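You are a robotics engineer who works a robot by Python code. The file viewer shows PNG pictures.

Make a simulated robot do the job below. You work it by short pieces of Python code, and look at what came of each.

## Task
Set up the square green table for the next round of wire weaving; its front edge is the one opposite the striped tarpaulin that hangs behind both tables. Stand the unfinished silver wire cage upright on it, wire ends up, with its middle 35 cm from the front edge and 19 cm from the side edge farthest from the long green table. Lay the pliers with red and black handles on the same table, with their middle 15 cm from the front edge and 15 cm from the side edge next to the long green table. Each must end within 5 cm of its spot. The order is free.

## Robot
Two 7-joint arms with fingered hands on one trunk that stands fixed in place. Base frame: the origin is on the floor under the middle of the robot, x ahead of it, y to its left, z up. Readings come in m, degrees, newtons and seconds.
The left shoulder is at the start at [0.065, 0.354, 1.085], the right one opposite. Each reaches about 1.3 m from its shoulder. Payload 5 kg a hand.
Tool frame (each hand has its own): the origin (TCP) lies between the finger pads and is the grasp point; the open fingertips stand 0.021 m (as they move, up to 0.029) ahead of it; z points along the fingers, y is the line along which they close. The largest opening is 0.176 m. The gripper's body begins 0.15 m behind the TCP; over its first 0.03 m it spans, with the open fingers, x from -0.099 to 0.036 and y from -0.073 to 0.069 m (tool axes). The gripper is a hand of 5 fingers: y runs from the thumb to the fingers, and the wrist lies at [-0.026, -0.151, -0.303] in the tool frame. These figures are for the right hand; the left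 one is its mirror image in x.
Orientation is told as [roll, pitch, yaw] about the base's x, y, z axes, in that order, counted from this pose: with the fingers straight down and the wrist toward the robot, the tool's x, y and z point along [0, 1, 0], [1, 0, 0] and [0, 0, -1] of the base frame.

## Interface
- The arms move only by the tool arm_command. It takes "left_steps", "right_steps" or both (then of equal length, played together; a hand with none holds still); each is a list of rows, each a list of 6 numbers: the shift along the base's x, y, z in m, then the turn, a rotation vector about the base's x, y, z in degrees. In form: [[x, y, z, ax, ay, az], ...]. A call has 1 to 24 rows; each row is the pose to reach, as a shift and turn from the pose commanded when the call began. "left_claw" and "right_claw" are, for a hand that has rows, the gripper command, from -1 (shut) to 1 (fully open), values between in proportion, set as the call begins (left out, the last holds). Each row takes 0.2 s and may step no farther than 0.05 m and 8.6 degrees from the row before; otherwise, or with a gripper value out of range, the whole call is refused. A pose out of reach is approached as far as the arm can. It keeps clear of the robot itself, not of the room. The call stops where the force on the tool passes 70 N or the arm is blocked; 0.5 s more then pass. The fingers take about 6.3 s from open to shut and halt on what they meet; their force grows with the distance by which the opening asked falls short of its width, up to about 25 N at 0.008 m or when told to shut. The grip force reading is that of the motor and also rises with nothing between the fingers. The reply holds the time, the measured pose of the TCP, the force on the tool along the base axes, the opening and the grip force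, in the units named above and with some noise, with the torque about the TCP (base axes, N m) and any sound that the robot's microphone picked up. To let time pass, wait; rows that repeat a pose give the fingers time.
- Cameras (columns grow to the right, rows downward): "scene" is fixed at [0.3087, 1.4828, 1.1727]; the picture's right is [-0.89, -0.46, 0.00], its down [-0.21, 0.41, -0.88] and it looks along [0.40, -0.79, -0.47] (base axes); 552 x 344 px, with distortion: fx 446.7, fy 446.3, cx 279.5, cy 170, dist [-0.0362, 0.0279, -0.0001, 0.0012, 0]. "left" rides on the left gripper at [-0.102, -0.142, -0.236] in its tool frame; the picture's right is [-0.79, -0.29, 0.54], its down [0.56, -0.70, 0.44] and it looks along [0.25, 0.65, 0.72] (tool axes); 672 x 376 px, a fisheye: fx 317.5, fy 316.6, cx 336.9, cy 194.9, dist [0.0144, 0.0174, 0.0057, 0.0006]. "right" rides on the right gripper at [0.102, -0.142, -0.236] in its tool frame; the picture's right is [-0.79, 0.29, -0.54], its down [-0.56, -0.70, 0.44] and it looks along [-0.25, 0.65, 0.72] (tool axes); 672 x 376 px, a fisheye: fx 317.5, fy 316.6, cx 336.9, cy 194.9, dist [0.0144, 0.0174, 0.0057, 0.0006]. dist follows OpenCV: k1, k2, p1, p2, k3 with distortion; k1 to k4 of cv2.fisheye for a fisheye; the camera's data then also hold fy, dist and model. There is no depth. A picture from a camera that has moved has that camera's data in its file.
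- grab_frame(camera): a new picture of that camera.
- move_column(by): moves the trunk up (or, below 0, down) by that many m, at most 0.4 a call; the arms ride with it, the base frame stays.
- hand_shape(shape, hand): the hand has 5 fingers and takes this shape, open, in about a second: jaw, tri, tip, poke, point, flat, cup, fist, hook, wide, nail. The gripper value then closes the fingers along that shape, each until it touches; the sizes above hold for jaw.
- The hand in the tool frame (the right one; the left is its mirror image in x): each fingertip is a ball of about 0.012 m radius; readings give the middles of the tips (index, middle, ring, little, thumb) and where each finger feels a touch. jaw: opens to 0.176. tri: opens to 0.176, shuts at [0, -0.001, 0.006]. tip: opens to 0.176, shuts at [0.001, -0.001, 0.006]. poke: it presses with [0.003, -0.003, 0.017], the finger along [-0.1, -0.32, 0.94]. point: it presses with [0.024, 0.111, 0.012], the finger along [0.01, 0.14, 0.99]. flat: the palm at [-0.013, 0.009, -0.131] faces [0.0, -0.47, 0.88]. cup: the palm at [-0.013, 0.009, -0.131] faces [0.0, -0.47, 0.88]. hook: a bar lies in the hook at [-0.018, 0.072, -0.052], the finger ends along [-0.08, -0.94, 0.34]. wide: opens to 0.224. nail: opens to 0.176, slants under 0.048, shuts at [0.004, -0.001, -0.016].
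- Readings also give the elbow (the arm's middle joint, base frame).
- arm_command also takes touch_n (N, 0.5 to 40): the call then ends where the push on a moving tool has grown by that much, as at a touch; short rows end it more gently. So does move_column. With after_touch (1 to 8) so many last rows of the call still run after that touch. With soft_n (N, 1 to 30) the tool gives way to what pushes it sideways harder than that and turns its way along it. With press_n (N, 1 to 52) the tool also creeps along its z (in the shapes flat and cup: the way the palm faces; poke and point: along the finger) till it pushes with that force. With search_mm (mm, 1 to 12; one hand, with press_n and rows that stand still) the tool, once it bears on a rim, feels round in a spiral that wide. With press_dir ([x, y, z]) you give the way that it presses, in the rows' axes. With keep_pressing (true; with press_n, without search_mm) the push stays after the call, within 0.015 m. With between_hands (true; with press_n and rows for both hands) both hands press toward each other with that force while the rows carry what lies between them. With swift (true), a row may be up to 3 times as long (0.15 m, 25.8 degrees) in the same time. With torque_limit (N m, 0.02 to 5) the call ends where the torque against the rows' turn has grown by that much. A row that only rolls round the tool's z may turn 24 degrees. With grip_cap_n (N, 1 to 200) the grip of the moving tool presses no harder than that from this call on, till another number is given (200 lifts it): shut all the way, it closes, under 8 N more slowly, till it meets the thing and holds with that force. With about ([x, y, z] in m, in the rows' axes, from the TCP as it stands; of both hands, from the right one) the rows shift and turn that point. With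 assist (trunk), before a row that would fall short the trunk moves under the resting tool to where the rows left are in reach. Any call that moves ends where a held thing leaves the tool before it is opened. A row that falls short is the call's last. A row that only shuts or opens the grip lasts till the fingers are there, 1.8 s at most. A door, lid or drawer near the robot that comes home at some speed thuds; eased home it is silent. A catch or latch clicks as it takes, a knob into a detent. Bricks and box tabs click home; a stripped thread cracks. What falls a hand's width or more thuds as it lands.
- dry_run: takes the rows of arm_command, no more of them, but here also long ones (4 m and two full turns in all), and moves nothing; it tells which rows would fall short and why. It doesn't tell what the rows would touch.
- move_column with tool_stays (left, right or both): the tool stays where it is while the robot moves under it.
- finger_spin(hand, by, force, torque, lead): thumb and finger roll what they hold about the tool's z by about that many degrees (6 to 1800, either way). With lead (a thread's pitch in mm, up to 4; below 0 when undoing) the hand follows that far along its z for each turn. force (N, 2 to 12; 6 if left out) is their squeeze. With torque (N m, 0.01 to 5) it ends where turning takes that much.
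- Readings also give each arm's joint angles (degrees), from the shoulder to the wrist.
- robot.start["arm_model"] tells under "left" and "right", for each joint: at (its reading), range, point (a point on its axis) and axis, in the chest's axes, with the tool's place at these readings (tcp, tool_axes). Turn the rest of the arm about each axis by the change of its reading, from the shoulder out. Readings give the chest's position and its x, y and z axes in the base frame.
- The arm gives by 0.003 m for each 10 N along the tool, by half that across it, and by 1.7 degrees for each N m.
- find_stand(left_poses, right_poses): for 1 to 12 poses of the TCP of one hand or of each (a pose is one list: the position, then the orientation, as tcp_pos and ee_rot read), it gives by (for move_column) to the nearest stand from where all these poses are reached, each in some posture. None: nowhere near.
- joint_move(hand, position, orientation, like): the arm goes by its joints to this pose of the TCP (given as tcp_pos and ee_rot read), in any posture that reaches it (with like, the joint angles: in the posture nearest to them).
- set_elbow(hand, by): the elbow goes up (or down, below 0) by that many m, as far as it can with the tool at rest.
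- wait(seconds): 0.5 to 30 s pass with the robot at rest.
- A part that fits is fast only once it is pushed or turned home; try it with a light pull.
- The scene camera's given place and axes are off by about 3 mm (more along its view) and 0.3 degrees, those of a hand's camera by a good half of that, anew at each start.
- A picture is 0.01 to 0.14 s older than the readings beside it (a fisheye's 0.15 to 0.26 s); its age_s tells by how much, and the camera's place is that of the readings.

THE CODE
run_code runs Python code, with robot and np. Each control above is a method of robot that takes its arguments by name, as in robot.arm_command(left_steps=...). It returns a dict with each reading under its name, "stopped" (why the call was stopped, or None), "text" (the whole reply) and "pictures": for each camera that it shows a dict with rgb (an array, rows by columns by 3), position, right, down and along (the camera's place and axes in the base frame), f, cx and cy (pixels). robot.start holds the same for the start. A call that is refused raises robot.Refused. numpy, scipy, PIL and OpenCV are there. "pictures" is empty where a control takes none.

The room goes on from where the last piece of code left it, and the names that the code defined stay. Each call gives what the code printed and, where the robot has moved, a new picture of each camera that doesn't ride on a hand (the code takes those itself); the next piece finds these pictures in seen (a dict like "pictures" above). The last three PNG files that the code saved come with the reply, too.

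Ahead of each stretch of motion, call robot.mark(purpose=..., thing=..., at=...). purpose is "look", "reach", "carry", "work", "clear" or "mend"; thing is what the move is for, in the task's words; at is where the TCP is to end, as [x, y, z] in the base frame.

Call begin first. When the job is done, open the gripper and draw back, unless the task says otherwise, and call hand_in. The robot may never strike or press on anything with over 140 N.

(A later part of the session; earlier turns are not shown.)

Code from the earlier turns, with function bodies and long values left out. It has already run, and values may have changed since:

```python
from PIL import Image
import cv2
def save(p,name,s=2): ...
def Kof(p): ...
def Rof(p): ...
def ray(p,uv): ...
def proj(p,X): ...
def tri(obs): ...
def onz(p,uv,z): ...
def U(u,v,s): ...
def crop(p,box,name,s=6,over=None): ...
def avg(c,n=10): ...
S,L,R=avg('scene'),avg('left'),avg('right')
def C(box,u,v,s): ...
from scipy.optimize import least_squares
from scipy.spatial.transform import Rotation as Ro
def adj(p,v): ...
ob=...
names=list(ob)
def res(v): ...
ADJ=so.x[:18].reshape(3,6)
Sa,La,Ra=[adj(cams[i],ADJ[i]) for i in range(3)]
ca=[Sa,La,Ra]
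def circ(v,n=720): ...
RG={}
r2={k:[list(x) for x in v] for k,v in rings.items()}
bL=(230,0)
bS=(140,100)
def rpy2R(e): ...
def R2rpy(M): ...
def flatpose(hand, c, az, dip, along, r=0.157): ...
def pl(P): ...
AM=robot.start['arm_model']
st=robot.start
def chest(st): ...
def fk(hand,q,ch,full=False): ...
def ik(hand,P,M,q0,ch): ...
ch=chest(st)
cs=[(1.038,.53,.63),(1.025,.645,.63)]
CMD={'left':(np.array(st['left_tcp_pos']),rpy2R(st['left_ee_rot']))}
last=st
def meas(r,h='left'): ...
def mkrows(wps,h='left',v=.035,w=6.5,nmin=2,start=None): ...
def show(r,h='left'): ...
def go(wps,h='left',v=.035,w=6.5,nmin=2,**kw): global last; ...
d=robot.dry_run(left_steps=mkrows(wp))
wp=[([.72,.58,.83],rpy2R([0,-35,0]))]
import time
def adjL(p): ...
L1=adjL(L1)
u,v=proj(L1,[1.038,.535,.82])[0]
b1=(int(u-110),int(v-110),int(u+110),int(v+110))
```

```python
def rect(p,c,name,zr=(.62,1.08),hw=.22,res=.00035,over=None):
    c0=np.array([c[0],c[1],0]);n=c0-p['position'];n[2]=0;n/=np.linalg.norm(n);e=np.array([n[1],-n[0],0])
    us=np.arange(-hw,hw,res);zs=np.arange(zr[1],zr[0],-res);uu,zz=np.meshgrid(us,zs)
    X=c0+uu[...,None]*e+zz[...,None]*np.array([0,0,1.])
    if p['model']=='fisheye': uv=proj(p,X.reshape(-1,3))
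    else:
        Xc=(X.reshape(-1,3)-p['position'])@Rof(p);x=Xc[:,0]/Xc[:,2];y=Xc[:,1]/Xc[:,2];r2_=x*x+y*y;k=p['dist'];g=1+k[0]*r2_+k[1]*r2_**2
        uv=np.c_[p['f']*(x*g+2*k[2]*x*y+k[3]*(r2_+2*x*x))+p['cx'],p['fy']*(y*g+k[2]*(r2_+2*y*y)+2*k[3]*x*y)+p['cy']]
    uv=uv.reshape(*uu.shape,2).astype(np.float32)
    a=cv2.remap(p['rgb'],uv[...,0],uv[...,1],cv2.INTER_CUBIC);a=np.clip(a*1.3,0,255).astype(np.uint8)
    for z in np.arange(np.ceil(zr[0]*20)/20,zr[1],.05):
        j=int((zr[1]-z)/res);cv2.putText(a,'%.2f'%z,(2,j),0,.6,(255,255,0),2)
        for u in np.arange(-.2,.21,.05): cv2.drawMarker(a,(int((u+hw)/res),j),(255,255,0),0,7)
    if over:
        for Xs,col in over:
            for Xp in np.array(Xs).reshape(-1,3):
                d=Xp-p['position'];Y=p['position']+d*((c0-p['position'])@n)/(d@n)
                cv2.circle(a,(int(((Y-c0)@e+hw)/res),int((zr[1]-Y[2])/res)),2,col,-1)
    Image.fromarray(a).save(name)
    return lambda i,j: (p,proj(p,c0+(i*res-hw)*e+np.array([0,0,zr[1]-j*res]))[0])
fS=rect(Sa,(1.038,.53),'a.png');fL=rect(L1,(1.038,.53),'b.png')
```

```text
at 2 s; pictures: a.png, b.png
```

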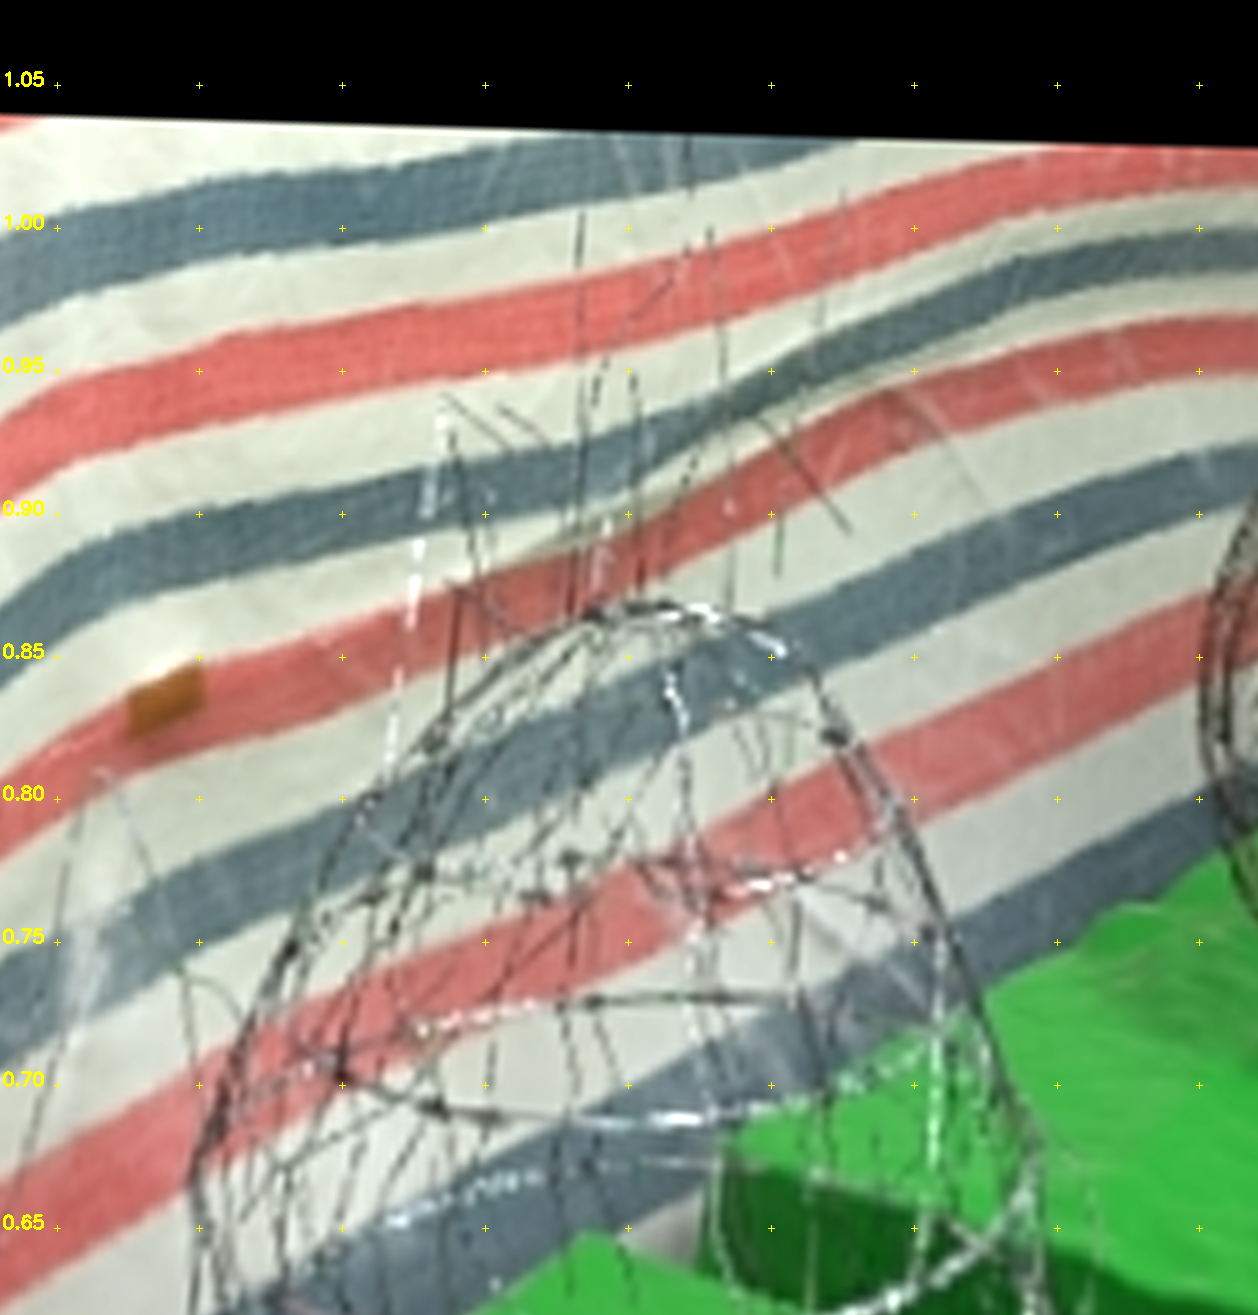

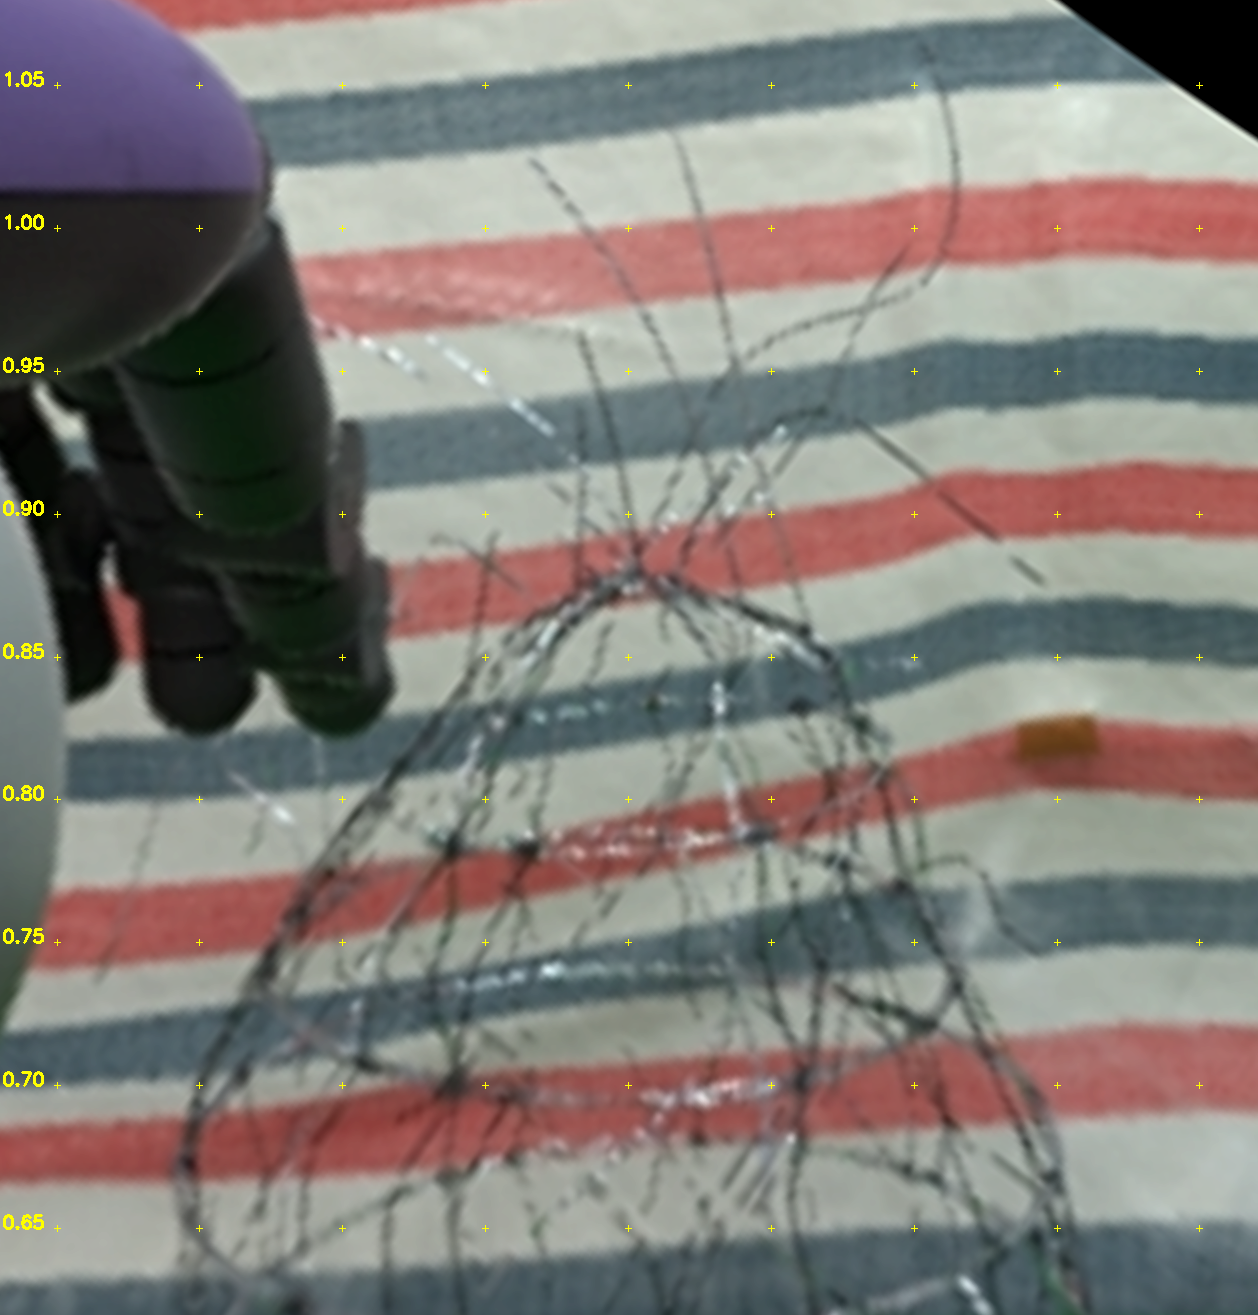

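```python
oL=[fL(*q)[1] for q in [(375,805),(410,825),(450,848),(525,848),(650,845),(760,833),(830,805),(880,778),(860,725),(797,705),(655,705),(570,712),(515,718)]]
oS=[fS(*q)[1] for q in [(362,820),(390,845),(425,872),(535,897),(705,897),(770,885),(840,857),(885,825),(835,737),(780,715),(432,740)]]
def fitring(O,v0):
    def rs(v):
        r=[]
        for p,qs in O:
            uv=proj(p,circ(v,2000))
            for q in qs: r.append(np.min(np.linalg.norm(uv-q,axis=1)))
        return r+[v[4]*3,v[5]*3]
    f=least_squares(rs,v0,x_scale=[.01]*4+[.1]*2);print(f.x,np.sqrt(np.mean(f.fun**2)));return f.x
RG[5]=fitring([(L1,oL),(Sa,oS)],[1.038,.53,.805,.088,0,0])
o4L=[fL(*q)[1] for q in [(265,1000),(365,1063),(450,1083),(512,1098),(690,1098),(800,1080),(925,1025),(957,988),(900,883),(840,858),(650,833),(320,880),(295,915)]]
o4S=[fS(*q)[1] for q in [(342,1072),(437,1107),(492,1117),(670,1119),(850,1085),(930,1040),(930,935),(875,902),(675,860),(572,860),(375,897),(290,950)]]
RG[4]=fitring([(L1,o4L),(Sa,o4S)],RG[4])
def azs(k,f,qs):
    X=circ(RG[k]);out=[]
    for q in qs:
        p,uv=f(*q);i=np.argmin(np.linalg.norm(proj(p,X)-uv,axis=1));out.append((q,i/2))
    return out
print(azs(5,fL,[(450,848),(525,848),(760,833),(880,778),(860,725),(797,705),(655,705),(515,718),(375,805)]))
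print(azs(5,fS,[(425,872),(535,897),(705,897),(890,825),(835,737),(432,740),(365,805)]))
for n,a,b in [('bent',(850,532),(1045,583)),('bent top',(740,412),(820,410)),('w1',(582,210),(532,158)),('w2',(710,228),(678,135)),('w3',(632,372),(582,333)),('w4',(843,190),(910,245)),('apex',(645,606),(632,578)),('w5',(455,590),(493,533)),('w5b',(445,580),(435,540)),('w6',(441,395),(310,315)),('w7',(497,405),(430,338)),('E',(185,980),(960,858)),('k',(835,737),(880,778)),('k2',(592,613),(808,632))]:
    print(n,*tri([fS(*a),fL(*b)]))
print('E',tri([fL(1045,955),(Ra,U(1115,55,5))]))
ov=[(circ(RG[k],60),(255,0,255)) for k in (4,5)]
fS=rect(Sa,(1.038,.53),'a.png',over=ov);fL=rect(L1,(1.038,.53),'b.png',over=ov)
```

```text
[ 1.0418  0.5314  0.8089  0.0907  0.0508 -0.0892] 1.8048191676552894
[ 1.0437  0.5389  0.7459  0.1222  0.0186 -0.0102] 2.0211203177298
[((450, 848), np.float64(148.5)), ((525, 848), np.float64(166.0)), ((760, 833), np.float64(212.0)), ((880, 778), np.float64(253.0)), ((860, 725), np.float64(294.0)), ((797, 705), np.float64(318.5)), ((655, 705), np.float64(358.0)), ((515, 718), np.float64(34.5)), ((375, 805), np.float64(101.0))]
[((425, 872), np.float64(84.5)), ((535, 897), np.float64(110.5)), ((705, 897), np.float64(145.5)), ((890, 825), np.float64(197.0)), ((835, 737), np.float64(243.5)), ((432, 740), np.float64(0.0)), ((365, 805), np.float64(53.0))]
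bent [1.0394 0.3879 0.8724] [1.7, 2.8]
bent top [1.0358 0.4647 0.9313] [2.0, 3.1]
w1 [1.0297 0.5644 1.0175] [2.8, 3.7]
w2 [1.0096 0.5144 1.0144] [5.7, 8.2]
w3 [1.0237 0.5457 0.9584] [1.9, 2.7]
w4 [1.0146 0.4328 0.9982] [2.8, 4.1]
apex [1.0312 0.5292 0.8737] [1.8, 2.7]
w5 [1.0705 0.5851 0.8849] [2.1, 2.8]
w5b [1.0596 0.6035 0.8882] [0.0, 0.1]
w6 [1.0276 0.6422 0.965 ] [2.1, 2.7]
w7 [1.0372 0.6019 0.9558] [2.6, 3.4]
E [1.3987 0.3847 0.6491] [9.1, 10.5]
k [1.0083 0.4454 0.8122] [1.6, 2.6]
k2 [1.103  0.4674 0.8464] [1.3, 1.9]
E (array([1.1283, 0.3713, 0.7162]), [1.7, 2.0])
at 2 s; pictures: a.png, b.png
```

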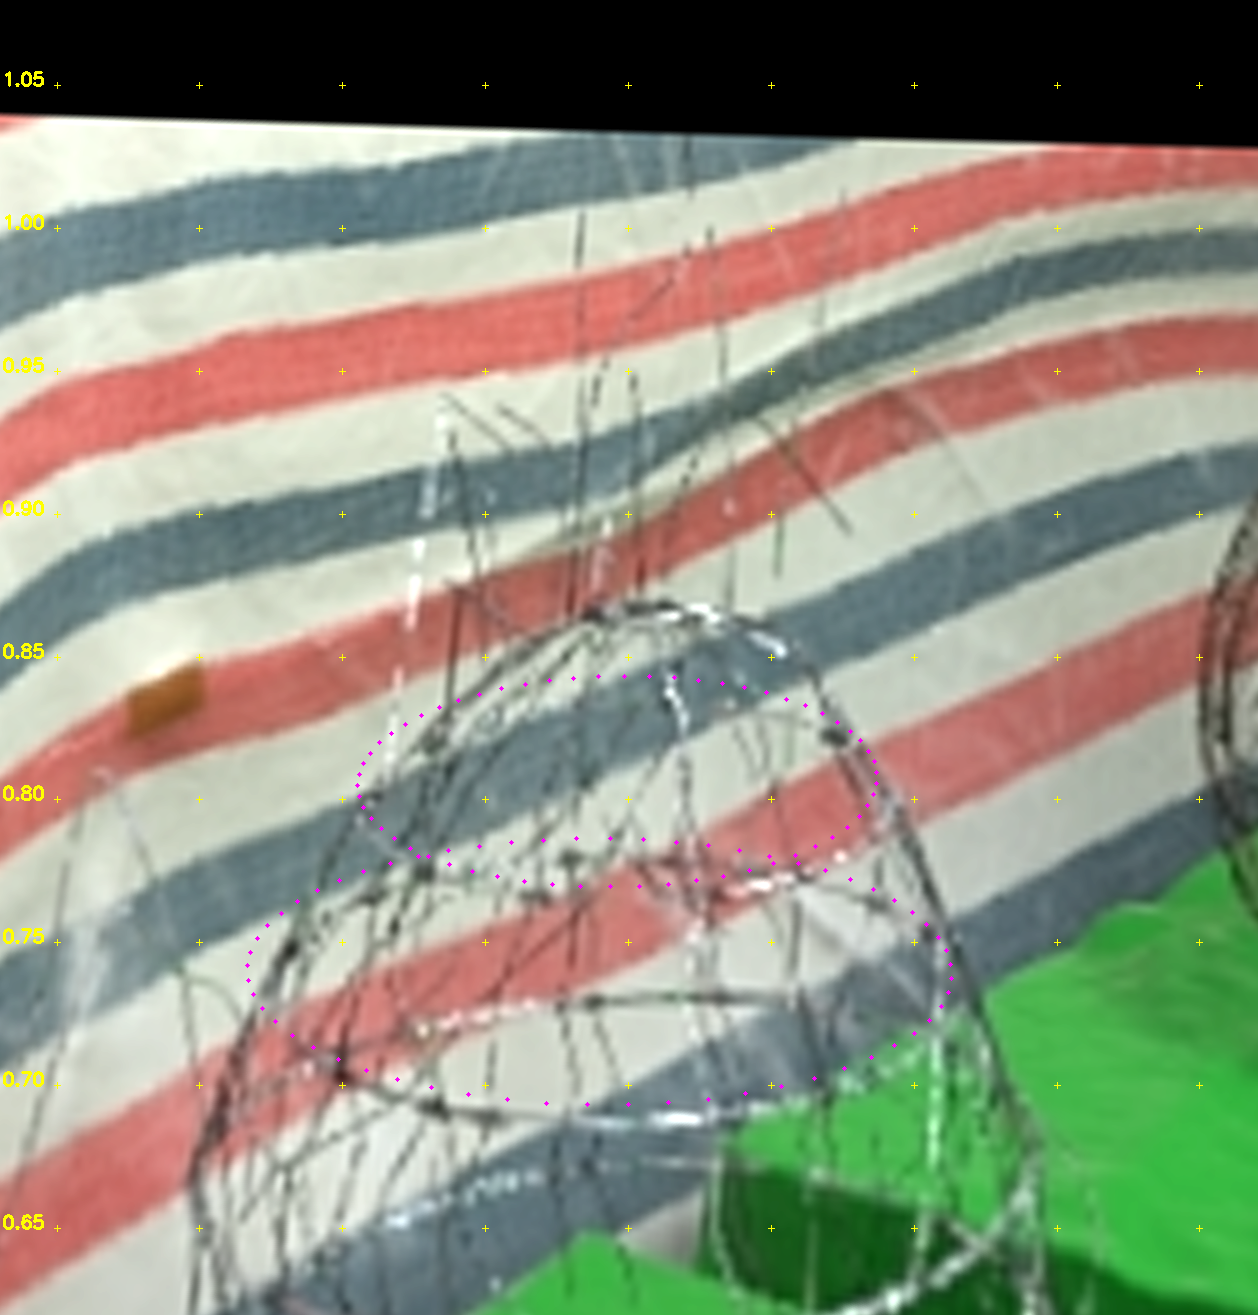

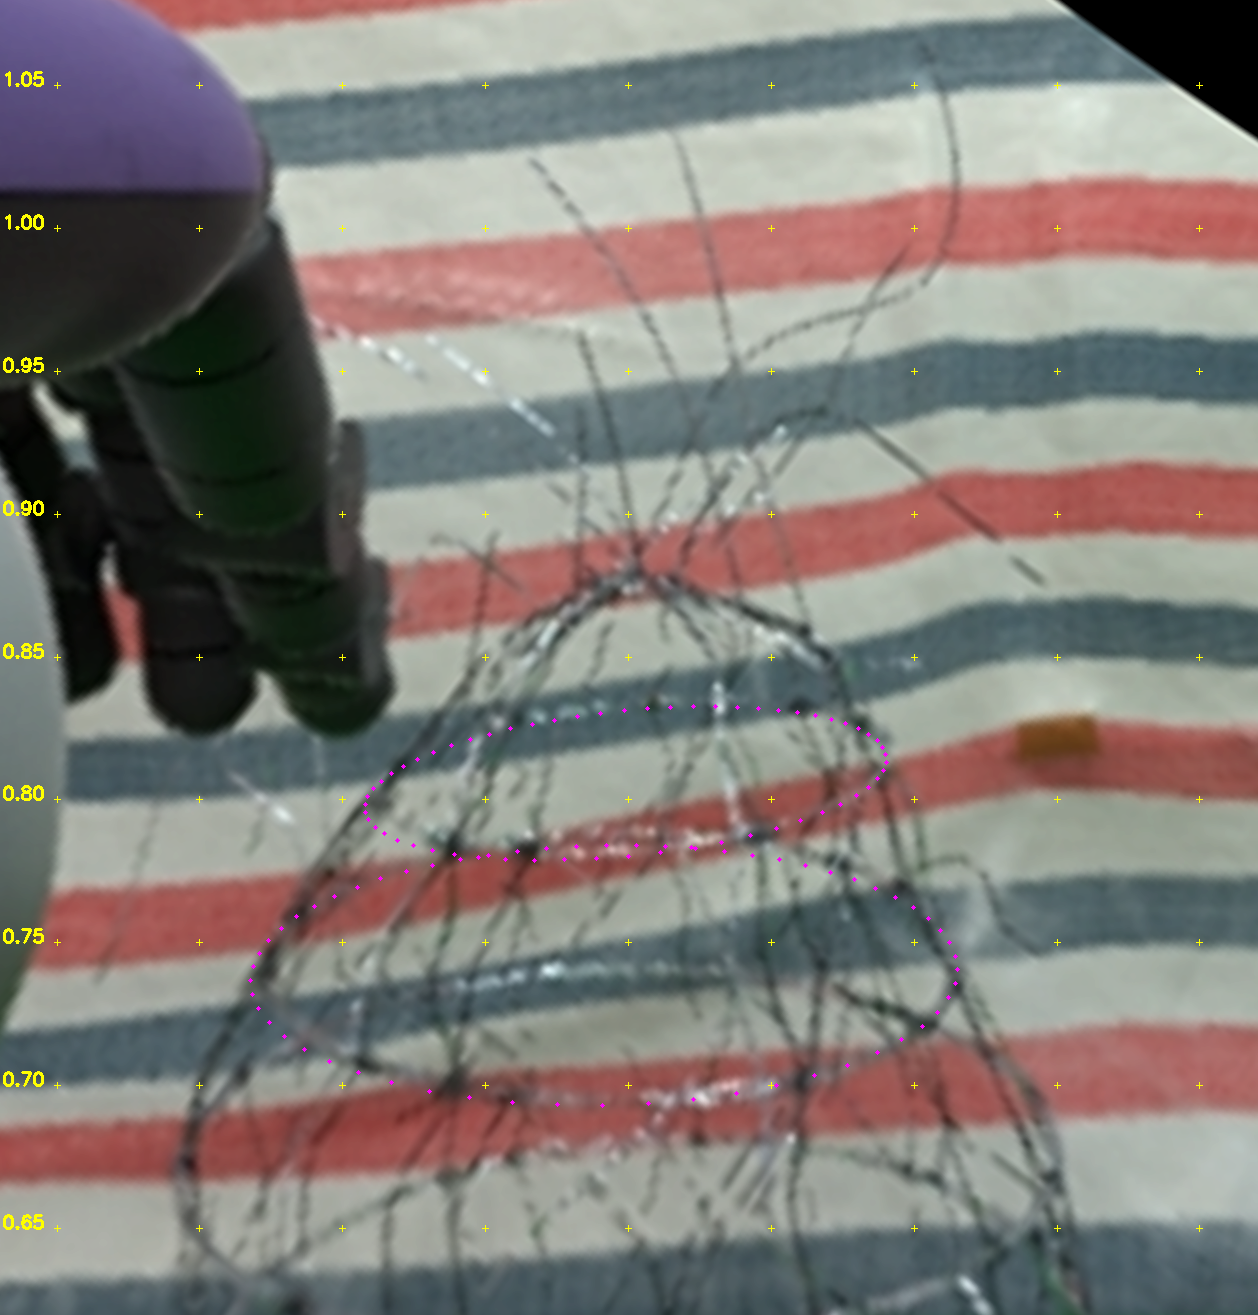

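```python
KP={n:tri([(ca[i],uv) for i,uv in ob[n]])[0] for n in names}
L1b=adjL(avg('left',3))
print(L1['position'],L1b['position'],L1['along'],L1b['along'],np.abs(L1['rgb'].astype(float)-L1b['rgb']).mean())
crop(L1b,(400,130,672,376),'a.png',5,[(np.array(list(KP.values())),(255,0,255))]+[(circ(RG[k],40),(255,255,0)) for k in (0,1,2,3)])
```

```text
[0.467  0.4755 0.9439] [0.467  0.4755 0.9439] [ 0.9414  0.2562 -0.2191] [ 0.9414  0.2562 -0.2191] 1.3097256522289766
at 2 s; pictures: a.png
```

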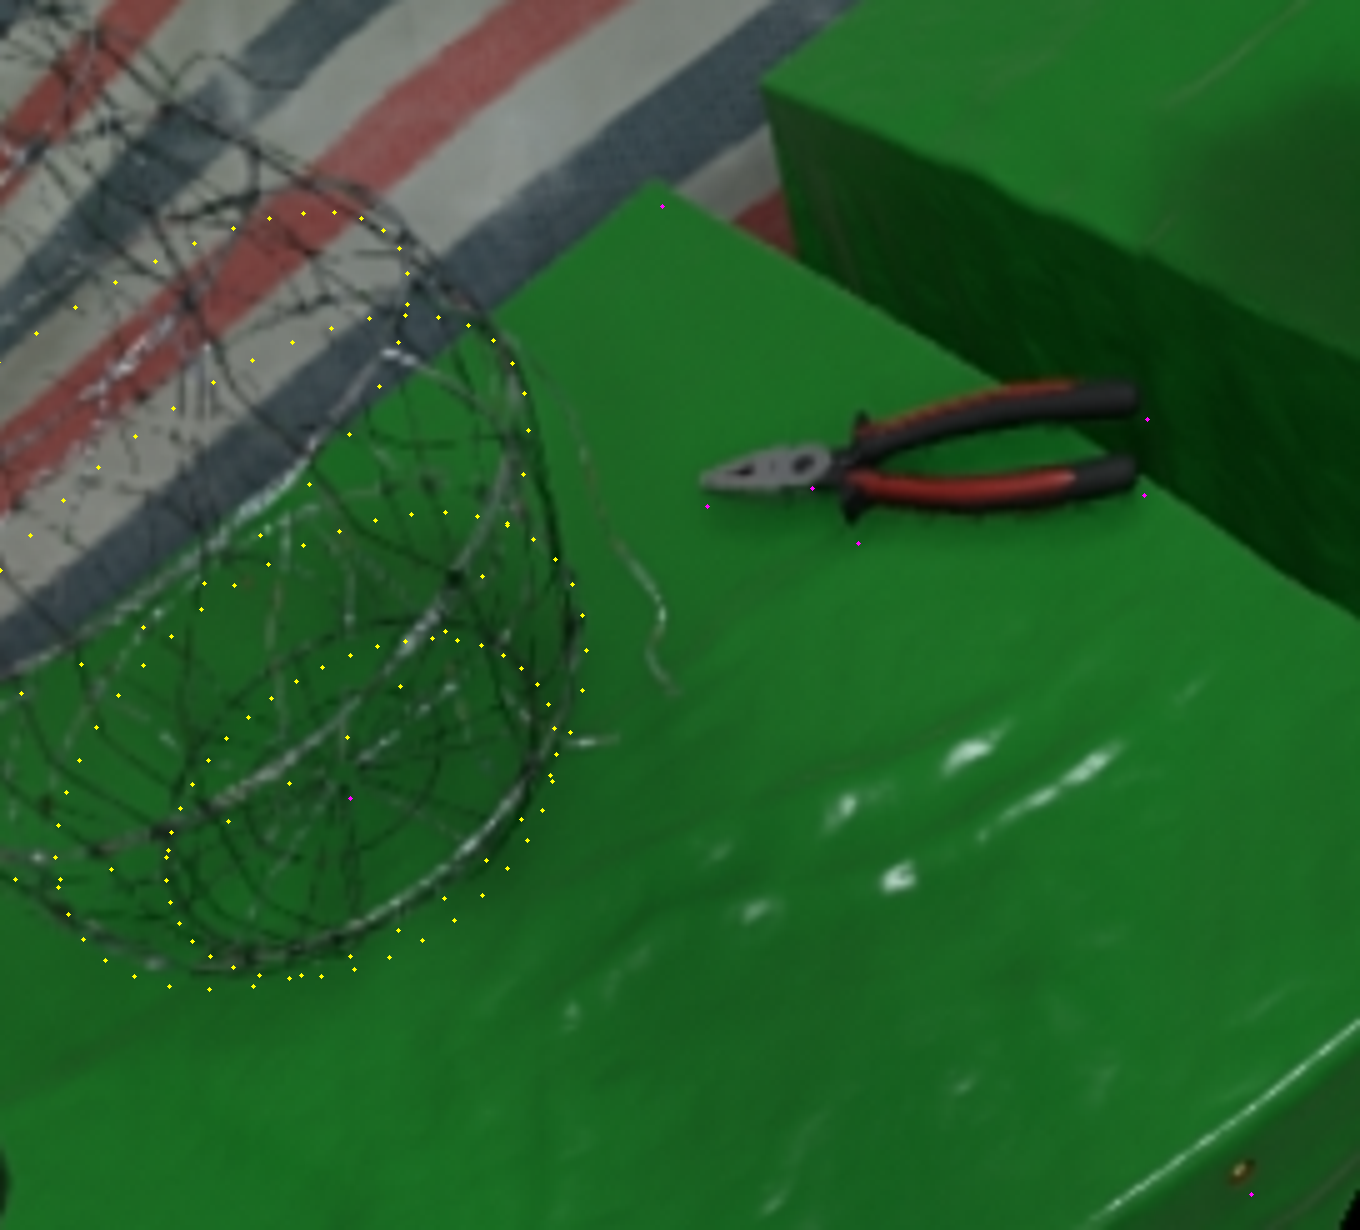

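```python
g=robot.grab_frame(camera='left');L1r=g['pictures']['left'];print(g['text'][:600])
CAMT=np.array([[-.79,-.29,.54],[.56,-.70,.44],[.25,.65,.72]]).T
M0=rpy2R(st['left_ee_rot']);CT=M0.T@Rof(L);ct=M0.T@(L['position']-st['left_tcp_pos']);print(CT.T,ct)
M1=Rof(L1r)@CT.T;print('tool from cam',R2rpy(M1),L1r['position']-M1@ct)
bb=(400,130)
for n,q in {'BR':(657,178),'tip':(700,481),'piv':(804,465),'h1':(1136,470),'h2':(1139,396),'g1':(852,520),'s6':(1241,1170),'base':(343,775)}.items(): ob[n]=[o for o in ob[n] if o[0]!=3]+[(3,C(bb,*q,5))]
for n,a,b in [('bent',(850,532),(1045,583)),('w1',(582,210),(532,158)),('w3',(632,372),(582,333)),('k',(835,737),(880,778)),('tag',(166,697),(1057,737)),('k5',(705,897),(450,848))]: ob[n]=[(0,fS(*a)[1]),(3,fL(*b)[1])]
ob['Aend']=[(1,C(bL,1045,467,5)),(2,U(615,678,5)),(3,C(bb,678,693,5))]
ob['Bend']=[(1,C(bL,1012,503,5)),(2,U(562,642,5)),(3,C(bb,618,739,5))]
ob['kn2']=[(1,C(bL,878,378,5)),(2,U(510,412,5)),(3,C(bb,456,579,5))]
ob['longBL']=[(0,C(bS,738,282,9)),(2,U(622,239,2)),(3,C(bb,762,85,5))]
L1r=dict(L1r);L1r['rgb']=L1['rgb']
cams=[S,L,R,L1r]
def bundle(cams,ob,sig):
    names=list(ob);nc=len(cams)
    X0=np.array([tri([(cams[i],uv) for i,uv in ob[n]])[0] for n in names])
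    def res(v):
        cs=[adj(cams[i],v[6*i:6*i+6]) for i in range(nc)];X=v[6*nc:].reshape(-1,3);r=[]
        for j,n in enumerate(names):
            for i,uv in ob[n]: r+=list((proj(cs[i],X[j])[0]-uv)/0.5)
        for i in range(nc): r+=list(v[6*i:6*i+3]/np.radians(sig[i][0]))+list(v[6*i+3:6*i+6]/sig[i][1])
        return r
    so=least_squares(res,np.r_[np.zeros(6*nc),X0.ravel()],loss='soft_l1',f_scale=2)
    A=so.x[:6*nc].reshape(nc,6);print(so.cost);print(np.c_[np.degrees(A[:,:3]),A[:,3:]])
    return [adj(cams[i],A[i]) for i in range(nc)],A
ca,ADJ2=bundle(cams,ob,[(.3,.003),(.4,.002),(.4,.002),(.5,.002)])
for n in ob: print(n,*tri([(ca[i],uv) for i,uv in ob[n]]))
Sa,La,Ra,L1=ca
RG[5]=fitring([(L1,oL),(Sa,oS)],RG[5]);RG[4]=fitring([(L1,o4L),(Sa,o4S)],RG[4])
```

```text
taken
[[-0.7911 -0.2895  0.5388]
 [ 0.5584 -0.7016  0.4428]
 [ 0.2498  0.6511  0.7167]] [-0.1021 -0.1427 -0.2365]
tool from cam [  0.6724 -34.5605  -0.2306] [0.7189 0.5795 0.8309]
432.7853146924611
[[ 0.2184 -0.434   0.3149  0.0015  0.0012 -0.0014]
 [ 0.0898 -0.0437  0.0339 -0.0013  0.0001 -0.0003]
 [-0.0229  0.1123 -0.3099 -0.0007  0.0005 -0.0015]
 [-0.3755  1.3051  0.6132  0.0014 -0.0012  0.0028]]
FR [0.6786 0.1837 0.4436] [0.2, 0.6, 0.9]
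BR [1.3235 0.1848 0.4531] [0.2, 0.5, 0.7, 0.2]
FL [0.677  0.8346 0.4459] [0.2, 0.2]
tip [1.059  0.3153 0.4599] [0.2, 0.3, 0.1]
piv [1.0198 0.278  0.4644] [0.2, 0.3, 0.0]
h1 [0.8995 0.1888 0.4588] [0.3, 0.4, 0.4, 1.3]
h2 [0.9294 0.1586 0.4594] [0.4, 0.1, 0.4, 0.9]
g1 [0.9852 0.2796 0.4532] [0.2, 0.5, 0.7, 0.4]
base [1.0387 0.5273 0.4495] [0.5, 0.1, 0.6]
s1 [0.6743 0.8032 0.4271] [0.3, 0.3]
s2 [0.6744 0.6866 0.4278] [0.1, 0.1]
s3 [0.6746 0.5699 0.4259] [0.3, 0.3]
s4 [0.6736 0.4539 0.4256] [0.2, 0.6, 0.4]
s5 [0.6729 0.3378 0.429 ] [0.4, 0.2, 0.6]
s6 [0.67   0.2584 0.4339] [4.0, 13.8, 21.9, 51.5]
bent [1.0347 0.3911 0.8677] [0.1, 0.2]
w1 [1.0269 0.566  1.0117] [0.4, 0.6]
w3 [1.0203 0.5474 0.9531] [0.2, 0.3]
k [1.0042 0.4477 0.8077] [0.0, 0.1]
tag [1.4733 0.3185 0.7148] [0.2, 0.2]
k5 [0.9657 0.5814 0.793 ] [0.3, 0.4]
Aend [0.9156 0.3952 0.4995] [1.0, 0.5, 0.8]
Bend [0.9126 0.4218 0.4989] [0.5, 0.5, 0.3]
kn2 [0.9113 0.4474 0.607 ] [0.3, 0.4, 0.4]
longBL [1.312  0.0946 0.4645] [0.7, 0.8, 1.3]
[ 1.0351  0.5319  0.8022  0.0905  0.0281 -0.074 ] 0.5143922253493731
[ 1.0358  0.5392  0.7408  0.1213  0.0143 -0.0047] 0.5626670624661446
at 2 s; pictures: none, as the robot has not moved
```

```python
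ob['s6']=[o for o in ob['s6'] if o[0]!=3];ob['s5'].append((3,C(bb,1241,1170,5)))
ca,ADJ2=bundle(cams,ob,[(.3,.003),(.2,.002),(.2,.002),(2,.01)])
KP={n:tri([(ca[i],uv) for i,uv in ob[n]])[0] for n in ob}
for n in ob: print(n,*tri([(ca[i],uv) for i,uv in ob[n]]))
Sa,La,Ra,L1=ca;ADJ=ADJ2
RG[5]=fitring([(L1,oL),(Sa,oS)],RG[5]);RG[4]=fitring([(L1,o4L),(Sa,o4S)],RG[4])
for k in (0,1,2,3):
    a,b,c=r2[k];RG[k]=fitring([(Sa,[C((140,100),*q,9) for q in a]),(La,[C((230,0),*q,5) for q in b]),(Ra,[U(*q,5) for q in c])],RG[k])
def handshake(az,dip,roll):
    B=np.array([[0,0,-1],[0,1,0],[1,0,0.]]).T
    return Ro.from_euler('ZYX',[az,dip,roll],degrees=True).as_matrix()@B
Mg=handshake(0,20,12);Pg=np.array([1.04,.53,.812]);print(R2rpy(Mg))
tips=np.array(st['left_fingertips']);print(Pg+tips@Mg.T)
Ppre=Pg-Mg[:,2]*.16
d=robot.dry_run(left_steps=mkrows([(Ppre,Mg),(Pg,Mg),(Pg+[0,0,.03],Mg),(Pg+[-.012,.115,.03],Mg)],v=.06,w=10));print(d['text'])
q=np.array(last['left_joint angles'])
for P in [Ppre,Pg,Pg+[-.012,.115,.03]]:
    q,e=ik('left',P,Mg,q,ch);print(q.round(),e,fk('left',q,ch,True)[2][[3,5]])
```

```text
22.838267216681245
[[ 0.0601 -0.2784  0.4269  0.0016  0.0005 -0.0007]
 [-0.0588  0.0062  0.1719 -0.0003 -0.0002  0.0009]
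 [ 0.0384  0.0536 -0.1839 -0.0005 -0.     -0.0007]
 [-0.1877  1.2196  0.2565  0.0032  0.0011  0.003 ]]
FR [0.6788 0.1838 0.4478] [0.2, 0.5, 0.9]
BR [1.3225 0.1856 0.4555] [0.3, 0.7, 0.6, 0.7]
FL [0.6761 0.8328 0.4476] [0.3, 0.2]
tip [1.0585 0.3159 0.4624] [0.2, 0.4, 0.1]
piv [1.0196 0.2787 0.4665] [0.2, 0.3, 0.2]
h1 [0.899  0.1899 0.4619] [0.1, 0.2, 0.1, 0.4]
h2 [0.9288 0.1597 0.4625] [0.1, 0.2, 0.3, 0.0]
g1 [0.9845 0.2804 0.4562] [0.3, 0.5, 0.7, 0.3]
base [1.0379 0.5275 0.4526] [0.3, 0.2, 0.2]
s1 [0.6735 0.8014 0.429 ] [0.2, 0.3]
s2 [0.6737 0.685  0.4301] [0.1, 0.1]
s3 [0.674  0.5687 0.4289] [0.2, 0.3]
s4 [0.6733 0.4531 0.429 ] [0.3, 0.6, 0.4]
s5 [0.673  0.3373 0.4327] [0.3, 0.4, 0.6, 0.2]
s6 [0.6739 0.2211 0.4306] [0.1, 0.7, 0.6]
bent [1.0368 0.39   0.8688] [0.1, 0.0]
w1 [1.0295 0.5647 1.0129] [0.5, 0.7]
w3 [1.0226 0.5463 0.9543] [0.2, 0.2]
k [1.0055 0.4471 0.8091] [0.1, 0.1]
tag [1.4785 0.3147 0.7145] [0.1, 0.0]
k5 [0.9667 0.5808 0.7946] [0.2, 0.3]
Aend [0.9156 0.3957 0.5016] [0.8, 0.6, 0.4]
Bend [0.9125 0.4223 0.5012] [0.7, 0.4, 0.7]
kn2 [0.9111 0.4478 0.609 ] [0.4, 0.2, 0.3]
longBL [1.3111 0.0953 0.4667] [0.5, 0.4, 0.8]
[ 1.0368  0.531   0.8035  0.0906  0.0277 -0.0734] 0.531157182991245
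[ 1.037   0.5385  0.7423  0.1213  0.0129 -0.0047] 0.6212667336373486
[1.0377 0.5259 0.4526 0.0976 0.0353 0.0153] 0.461272183734212
[ 1.0369  0.5269  0.5011  0.1329  0.0207 -0.0362] 0.4601533418480153
[ 1.0369  0.5268  0.6014  0.1537 -0.0291 -0.0881] 0.5004863284165292
[ 1.0417  0.5374  0.6776  0.1487 -0.0307 -0.0238] 0.6207131847122302
[-69.5897 -11.2665  85.842 ]
[[1.0551 0.6244 0.84  ]
 [1.0472 0.6315 0.8113]
 [1.0316 0.6387 0.7884]
 [0.992  0.6416 0.7736]
 [1.0365 0.4315 0.7903]]
every row is in reach
left fingertips at the last pose, as now bent (base frame): [[1.042, 0.74, 0.871], [1.033, 0.746, 0.843], [1.017, 0.753, 0.819], [0.978, 0.756, 0.804], [1.022, 0.546, 0.822]]
[ 30. -18.  17. 120. -37. -49.  74.] 2.164563404249833e-05 [[0.2576 0.209  0.6448]
 [0.5857 0.388  0.9167]]
[ 41. -16.  21.  94. -47. -38.  87.] 6.5157919467574005e-06 [[0.3402 0.2282 0.6847]
 [0.7361 0.388  0.862 ]]
[ 42.  -5.  23.  95. -32. -42.  80.] 4.2213738332609075e-06 [[0.3558 0.3247 0.6769]
 [0.7241 0.503  0.892 ]]
at 2 s; pictures: scene
```

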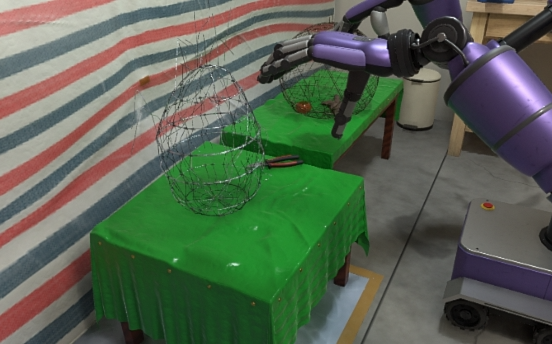

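```python
Mg=handshake(8,20,12);Pg=np.array([1.04,.523,.815]);Ppre=Pg-Mg[:,2]*.13
robot.mark(purpose='reach',thing='unfinished silver wire cage',at=[float(x) for x in Pg])
r=robot.hand_shape(shape='wide',hand='left');print(r['left_fingertips'],r['left_width'])
r=go([(Ppre,Mg)])
last=robot.wait(seconds=.5);show(last)
L2=adjL(avg('left',4));S2=adj(avg('scene',4),ADJ[0])
save(L2,'a.png',2)
ov=[(circ(RG[k],40),(255,0,255)) for k in (4,5)]
fL2=rect(L2,(1.038,.53),'b.png',over=ov)
```

```text
[[-0.011, 0.123, -0.0103], [0.0187, 0.122, -0.0089], [0.0485, 0.1231, -0.0146], [0.0743, 0.1148, -0.0448], [0.0006, -0.1257, -0.0097]] 0.2231
t: 6.5
left_tcp_pos: [0.9185, 0.5047, 0.8587]
left_ee_rot: [-69.6, -11.4, 94.3]
left_contact_force: [-0.8, -1.1, 0.6]
left_moment: [0.0, 0.09, -0.04]
left_width: 0.2239
left_grip_force: 0.0
left_shape: wide
left_fingertips: [[-0.0111, 0.1241, -0.0123], [0.0195, 0.1249, -0.0104], [0.0478, 0.1251, -0.0169], [0.0751, 0.1204, -0.05], [0.0003, -0.1266, -0.0107]]
left_joint angles: [30.0, 0.7, -4.6, 114.1, -52.2, -69.4, 106.2]
left_elbow: [0.2668, 0.358, 0.6262]
left joints allow a turn about the tool's z of: [150.0, -50.0]
trunk travel left (down, up): [-0.246, 0.555]
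chest position: [0.061, 0.0006, 1.0858]
chest axes: [[0.9809, -0.0001, -0.1947], [0.0001, 1.0, -0.0002], [0.1947, 0.0002, 0.9809]]
stopped None
t: 7.0
left_tcp_pos: [0.9185, 0.5048, 0.8592]
left_ee_rot: [-69.6, -11.2, 93.8]
left_contact_force: [-0.2, 0.7, -0.1]
left_mean force: [-0.26, -0.12, -0.09]
left_moment: [0.01, -0.03, 0.01]
left_width: 0.2239
left_grip_force: 0.0
left_shape: wide
left_fingertips: [[-0.0111, 0.1241, -0.0123], [0.0195, 0.1249, -0.0104], [0.0478, 0.1251, -0.0169], [0.0751, 0.1204, -0.05], [0.0003, -0.1266, -0.0107]]
left_joint angles: [29.9, 0.9, -4.5, 114.3, -51.7, -69.2, 105.8]
left_elbow: [0.2653, 0.36, 0.6267]
trunk travel left (down, up): [-0.246, 0.555]
chest position: [0.0609, 0.0005, 1.0858]
chest axes: [[0.9809, -0.0001, -0.1946], [0.0001, 1.0, -0.0001], [0.1946, 0.0, 0.9809]]
stopped None
at 7 s; pictures: scene, a.png, b.png
```

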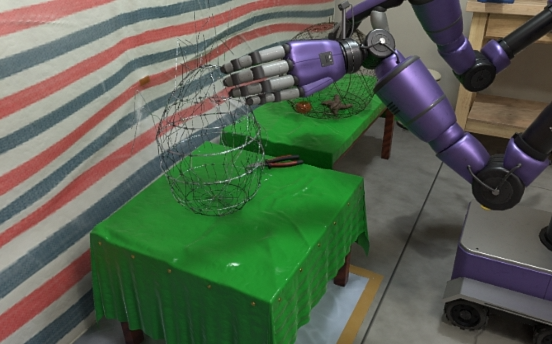

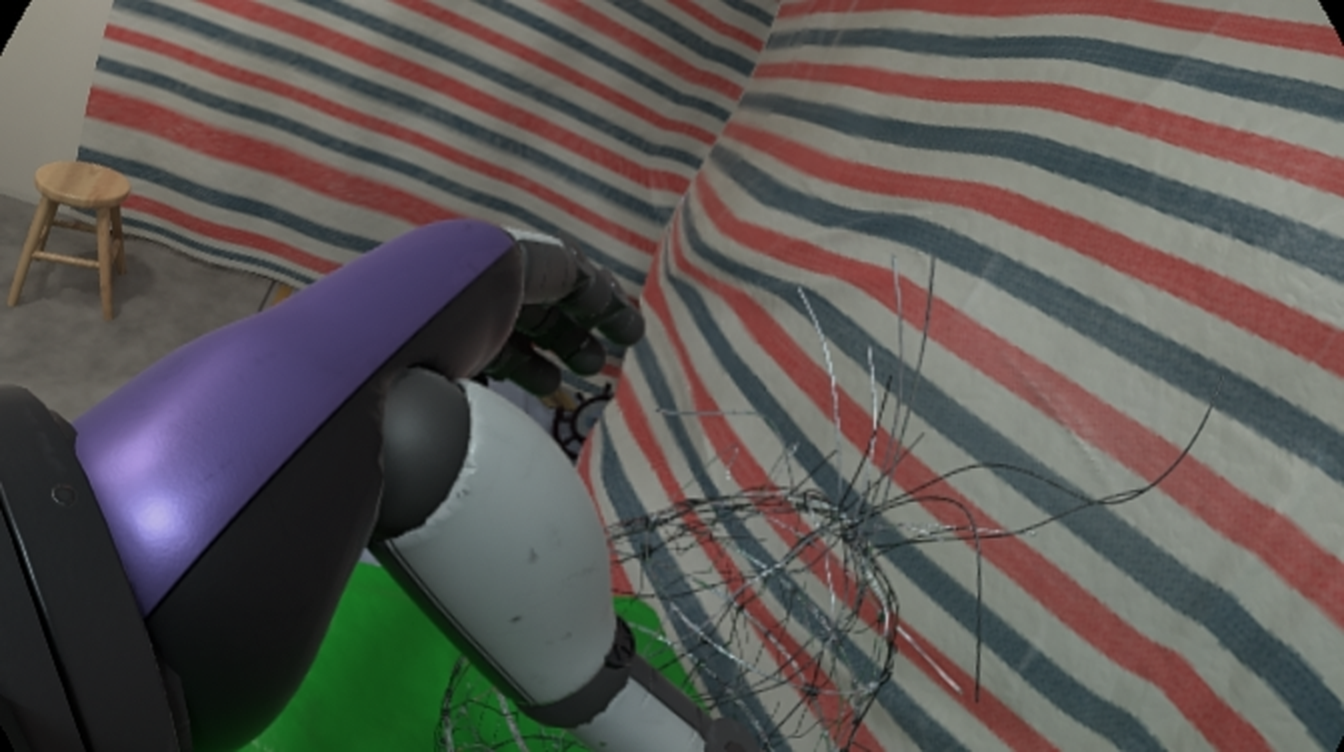

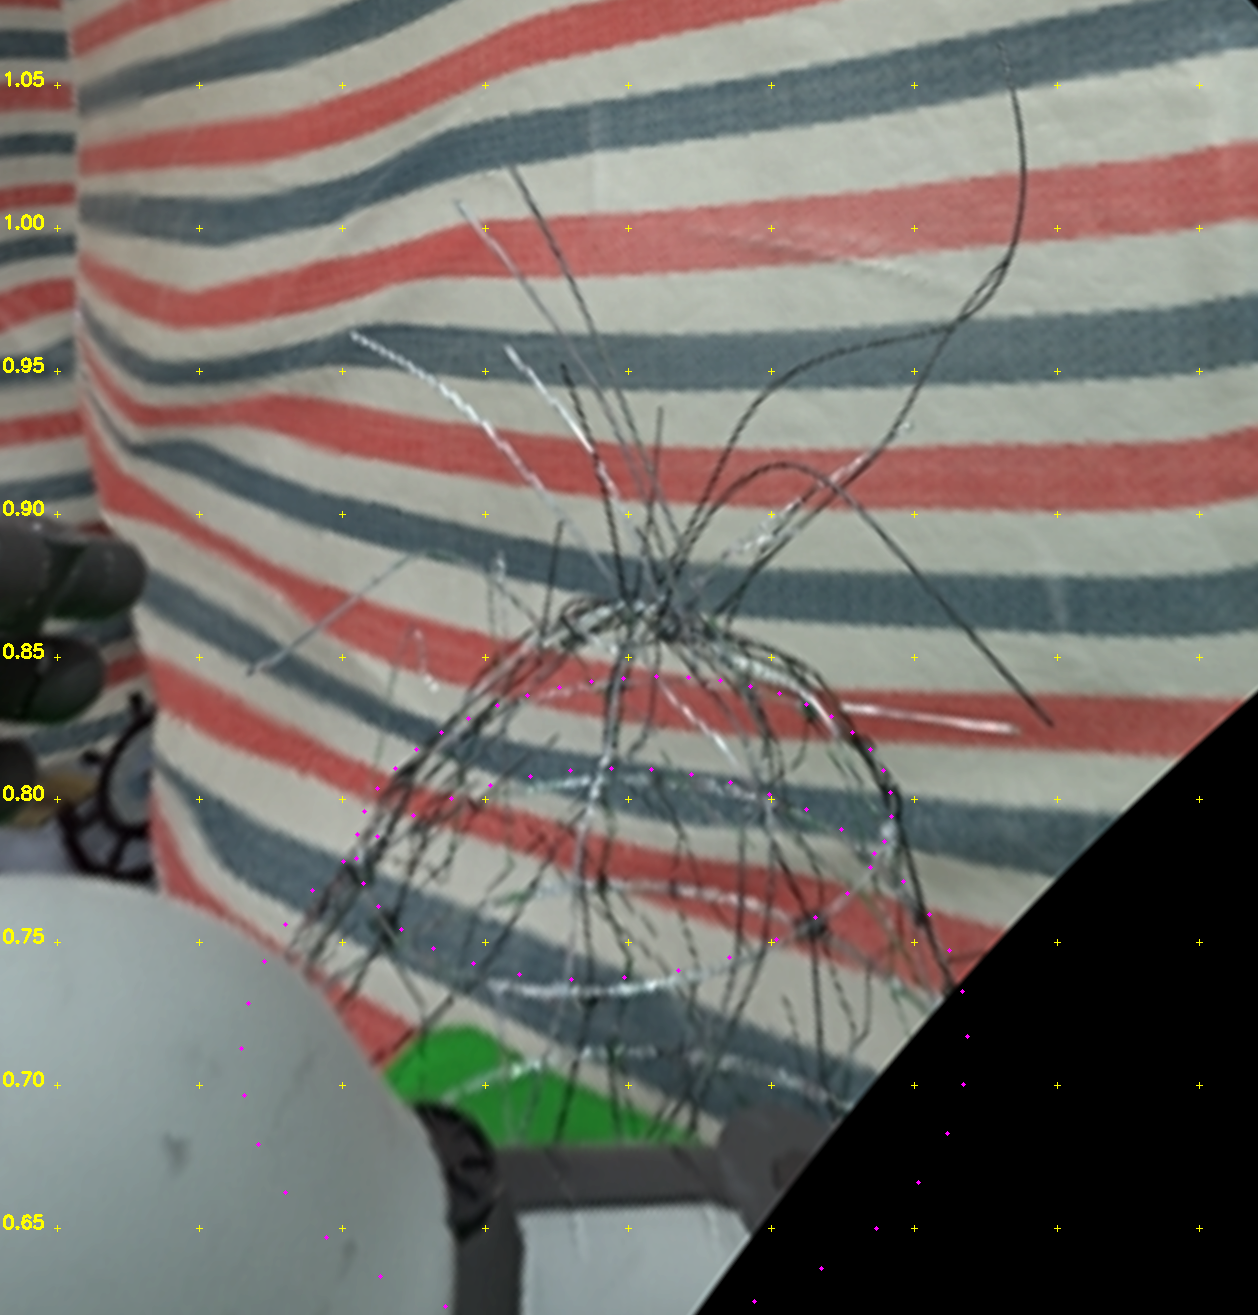

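```python
def s_(i,j): return (Sa,fS(i,j)[1])
def l_(i,j): return (L1,fL(i,j)[1])
print('left end',tri([s_(390,770),fL2(250,672)]))
print('left top',tri([s_(445,580),fL2(430,550),l_(435,540)]))
print('left top b',tri([s_(441,420),fL2(430,550)]))
print('left end b',tri([l_(322,790),fL2(250,672)]),tri([l_(250,850),fL2(250,672)]))
print('right end',tri([l_(915,662),fL2(1018,730)]))
print('bent',tri([s_(850,532),l_(1045,583),fL2(1053,727)]))
print('w6',tri([s_(441,395),l_(310,315),fL2(352,335)]))
print('k',tri([s_(835,737),l_(880,778),fL2(813,928)]))
print('k5',tri([s_(705,897),l_(450,848),fL2(355,875)]))
print('k6',tri([l_(760,833),fL2(588,997)]))
print('apex',tri([l_(632,578),fL2(625,608),s_(645,606)]))
o,d=ray(*fL2(250,672));line=np.array([o+d*t for t in np.arange(.36,.6,.02)]);print(line)
o,d=ray(*fL2(430,550));line2=np.array([o+d*t for t in np.arange(.36,.6,.02)])
ov=[(line,(255,0,255)),(line2,(0,255,255))]
rect(Sa,(1.038,.53),'a.png',over=ov);rect(L1,(1.038,.53),'b.png',over=ov)
```

```text
left end (array([1.0008, 0.6845, 0.8379]), [8.1, 12.4])
left top (array([1.0386, 0.6118, 0.8825]), [6.1, 11.5, 5.9])
left top b (array([1.0349, 0.614 , 0.9113]), [16.0, 28.2])
left end b (array([0.9528, 0.6232, 0.8322]), [11.1, 14.0]) (array([0.9731, 0.6534, 0.8118]), [13.1, 16.0])
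right end (array([1.1295, 0.4244, 0.8213]), [1.5, 2.4])
bent (array([1.0373, 0.3892, 0.8682]), [0.2, 0.5, 1.1])
w6 (array([1.0192, 0.6456, 0.9598]), [2.0, 3.1, 4.9])
k (array([1.0067, 0.4457, 0.8083]), [0.2, 0.8, 1.2])
k5 (array([0.9636, 0.582 , 0.7949]), [0.8, 1.0, 1.9])
k6 (array([0.9556, 0.4844, 0.8037]), [0.7, 1.1])
apex (array([1.0315, 0.5286, 0.8695]), [0.9, 1.2, 0.3])
[[0.9305 0.5932 0.8675]
 [0.9408 0.6084 0.8597]
 [0.9512 0.6237 0.852 ]
 [0.9616 0.6389 0.8442]
 [0.972  0.6541 0.8364]
 [0.9823 0.6694 0.8287]
 [0.9927 0.6846 0.8209]
 [1.0031 0.6999 0.8132]
 [1.0134 0.7151 0.8054]
 [1.0238 0.7303 0.7976]
 [1.0342 0.7456 0.7899]
 [1.0446 0.7608 0.7821]]
at 7 s; pictures: a.png, b.png
```

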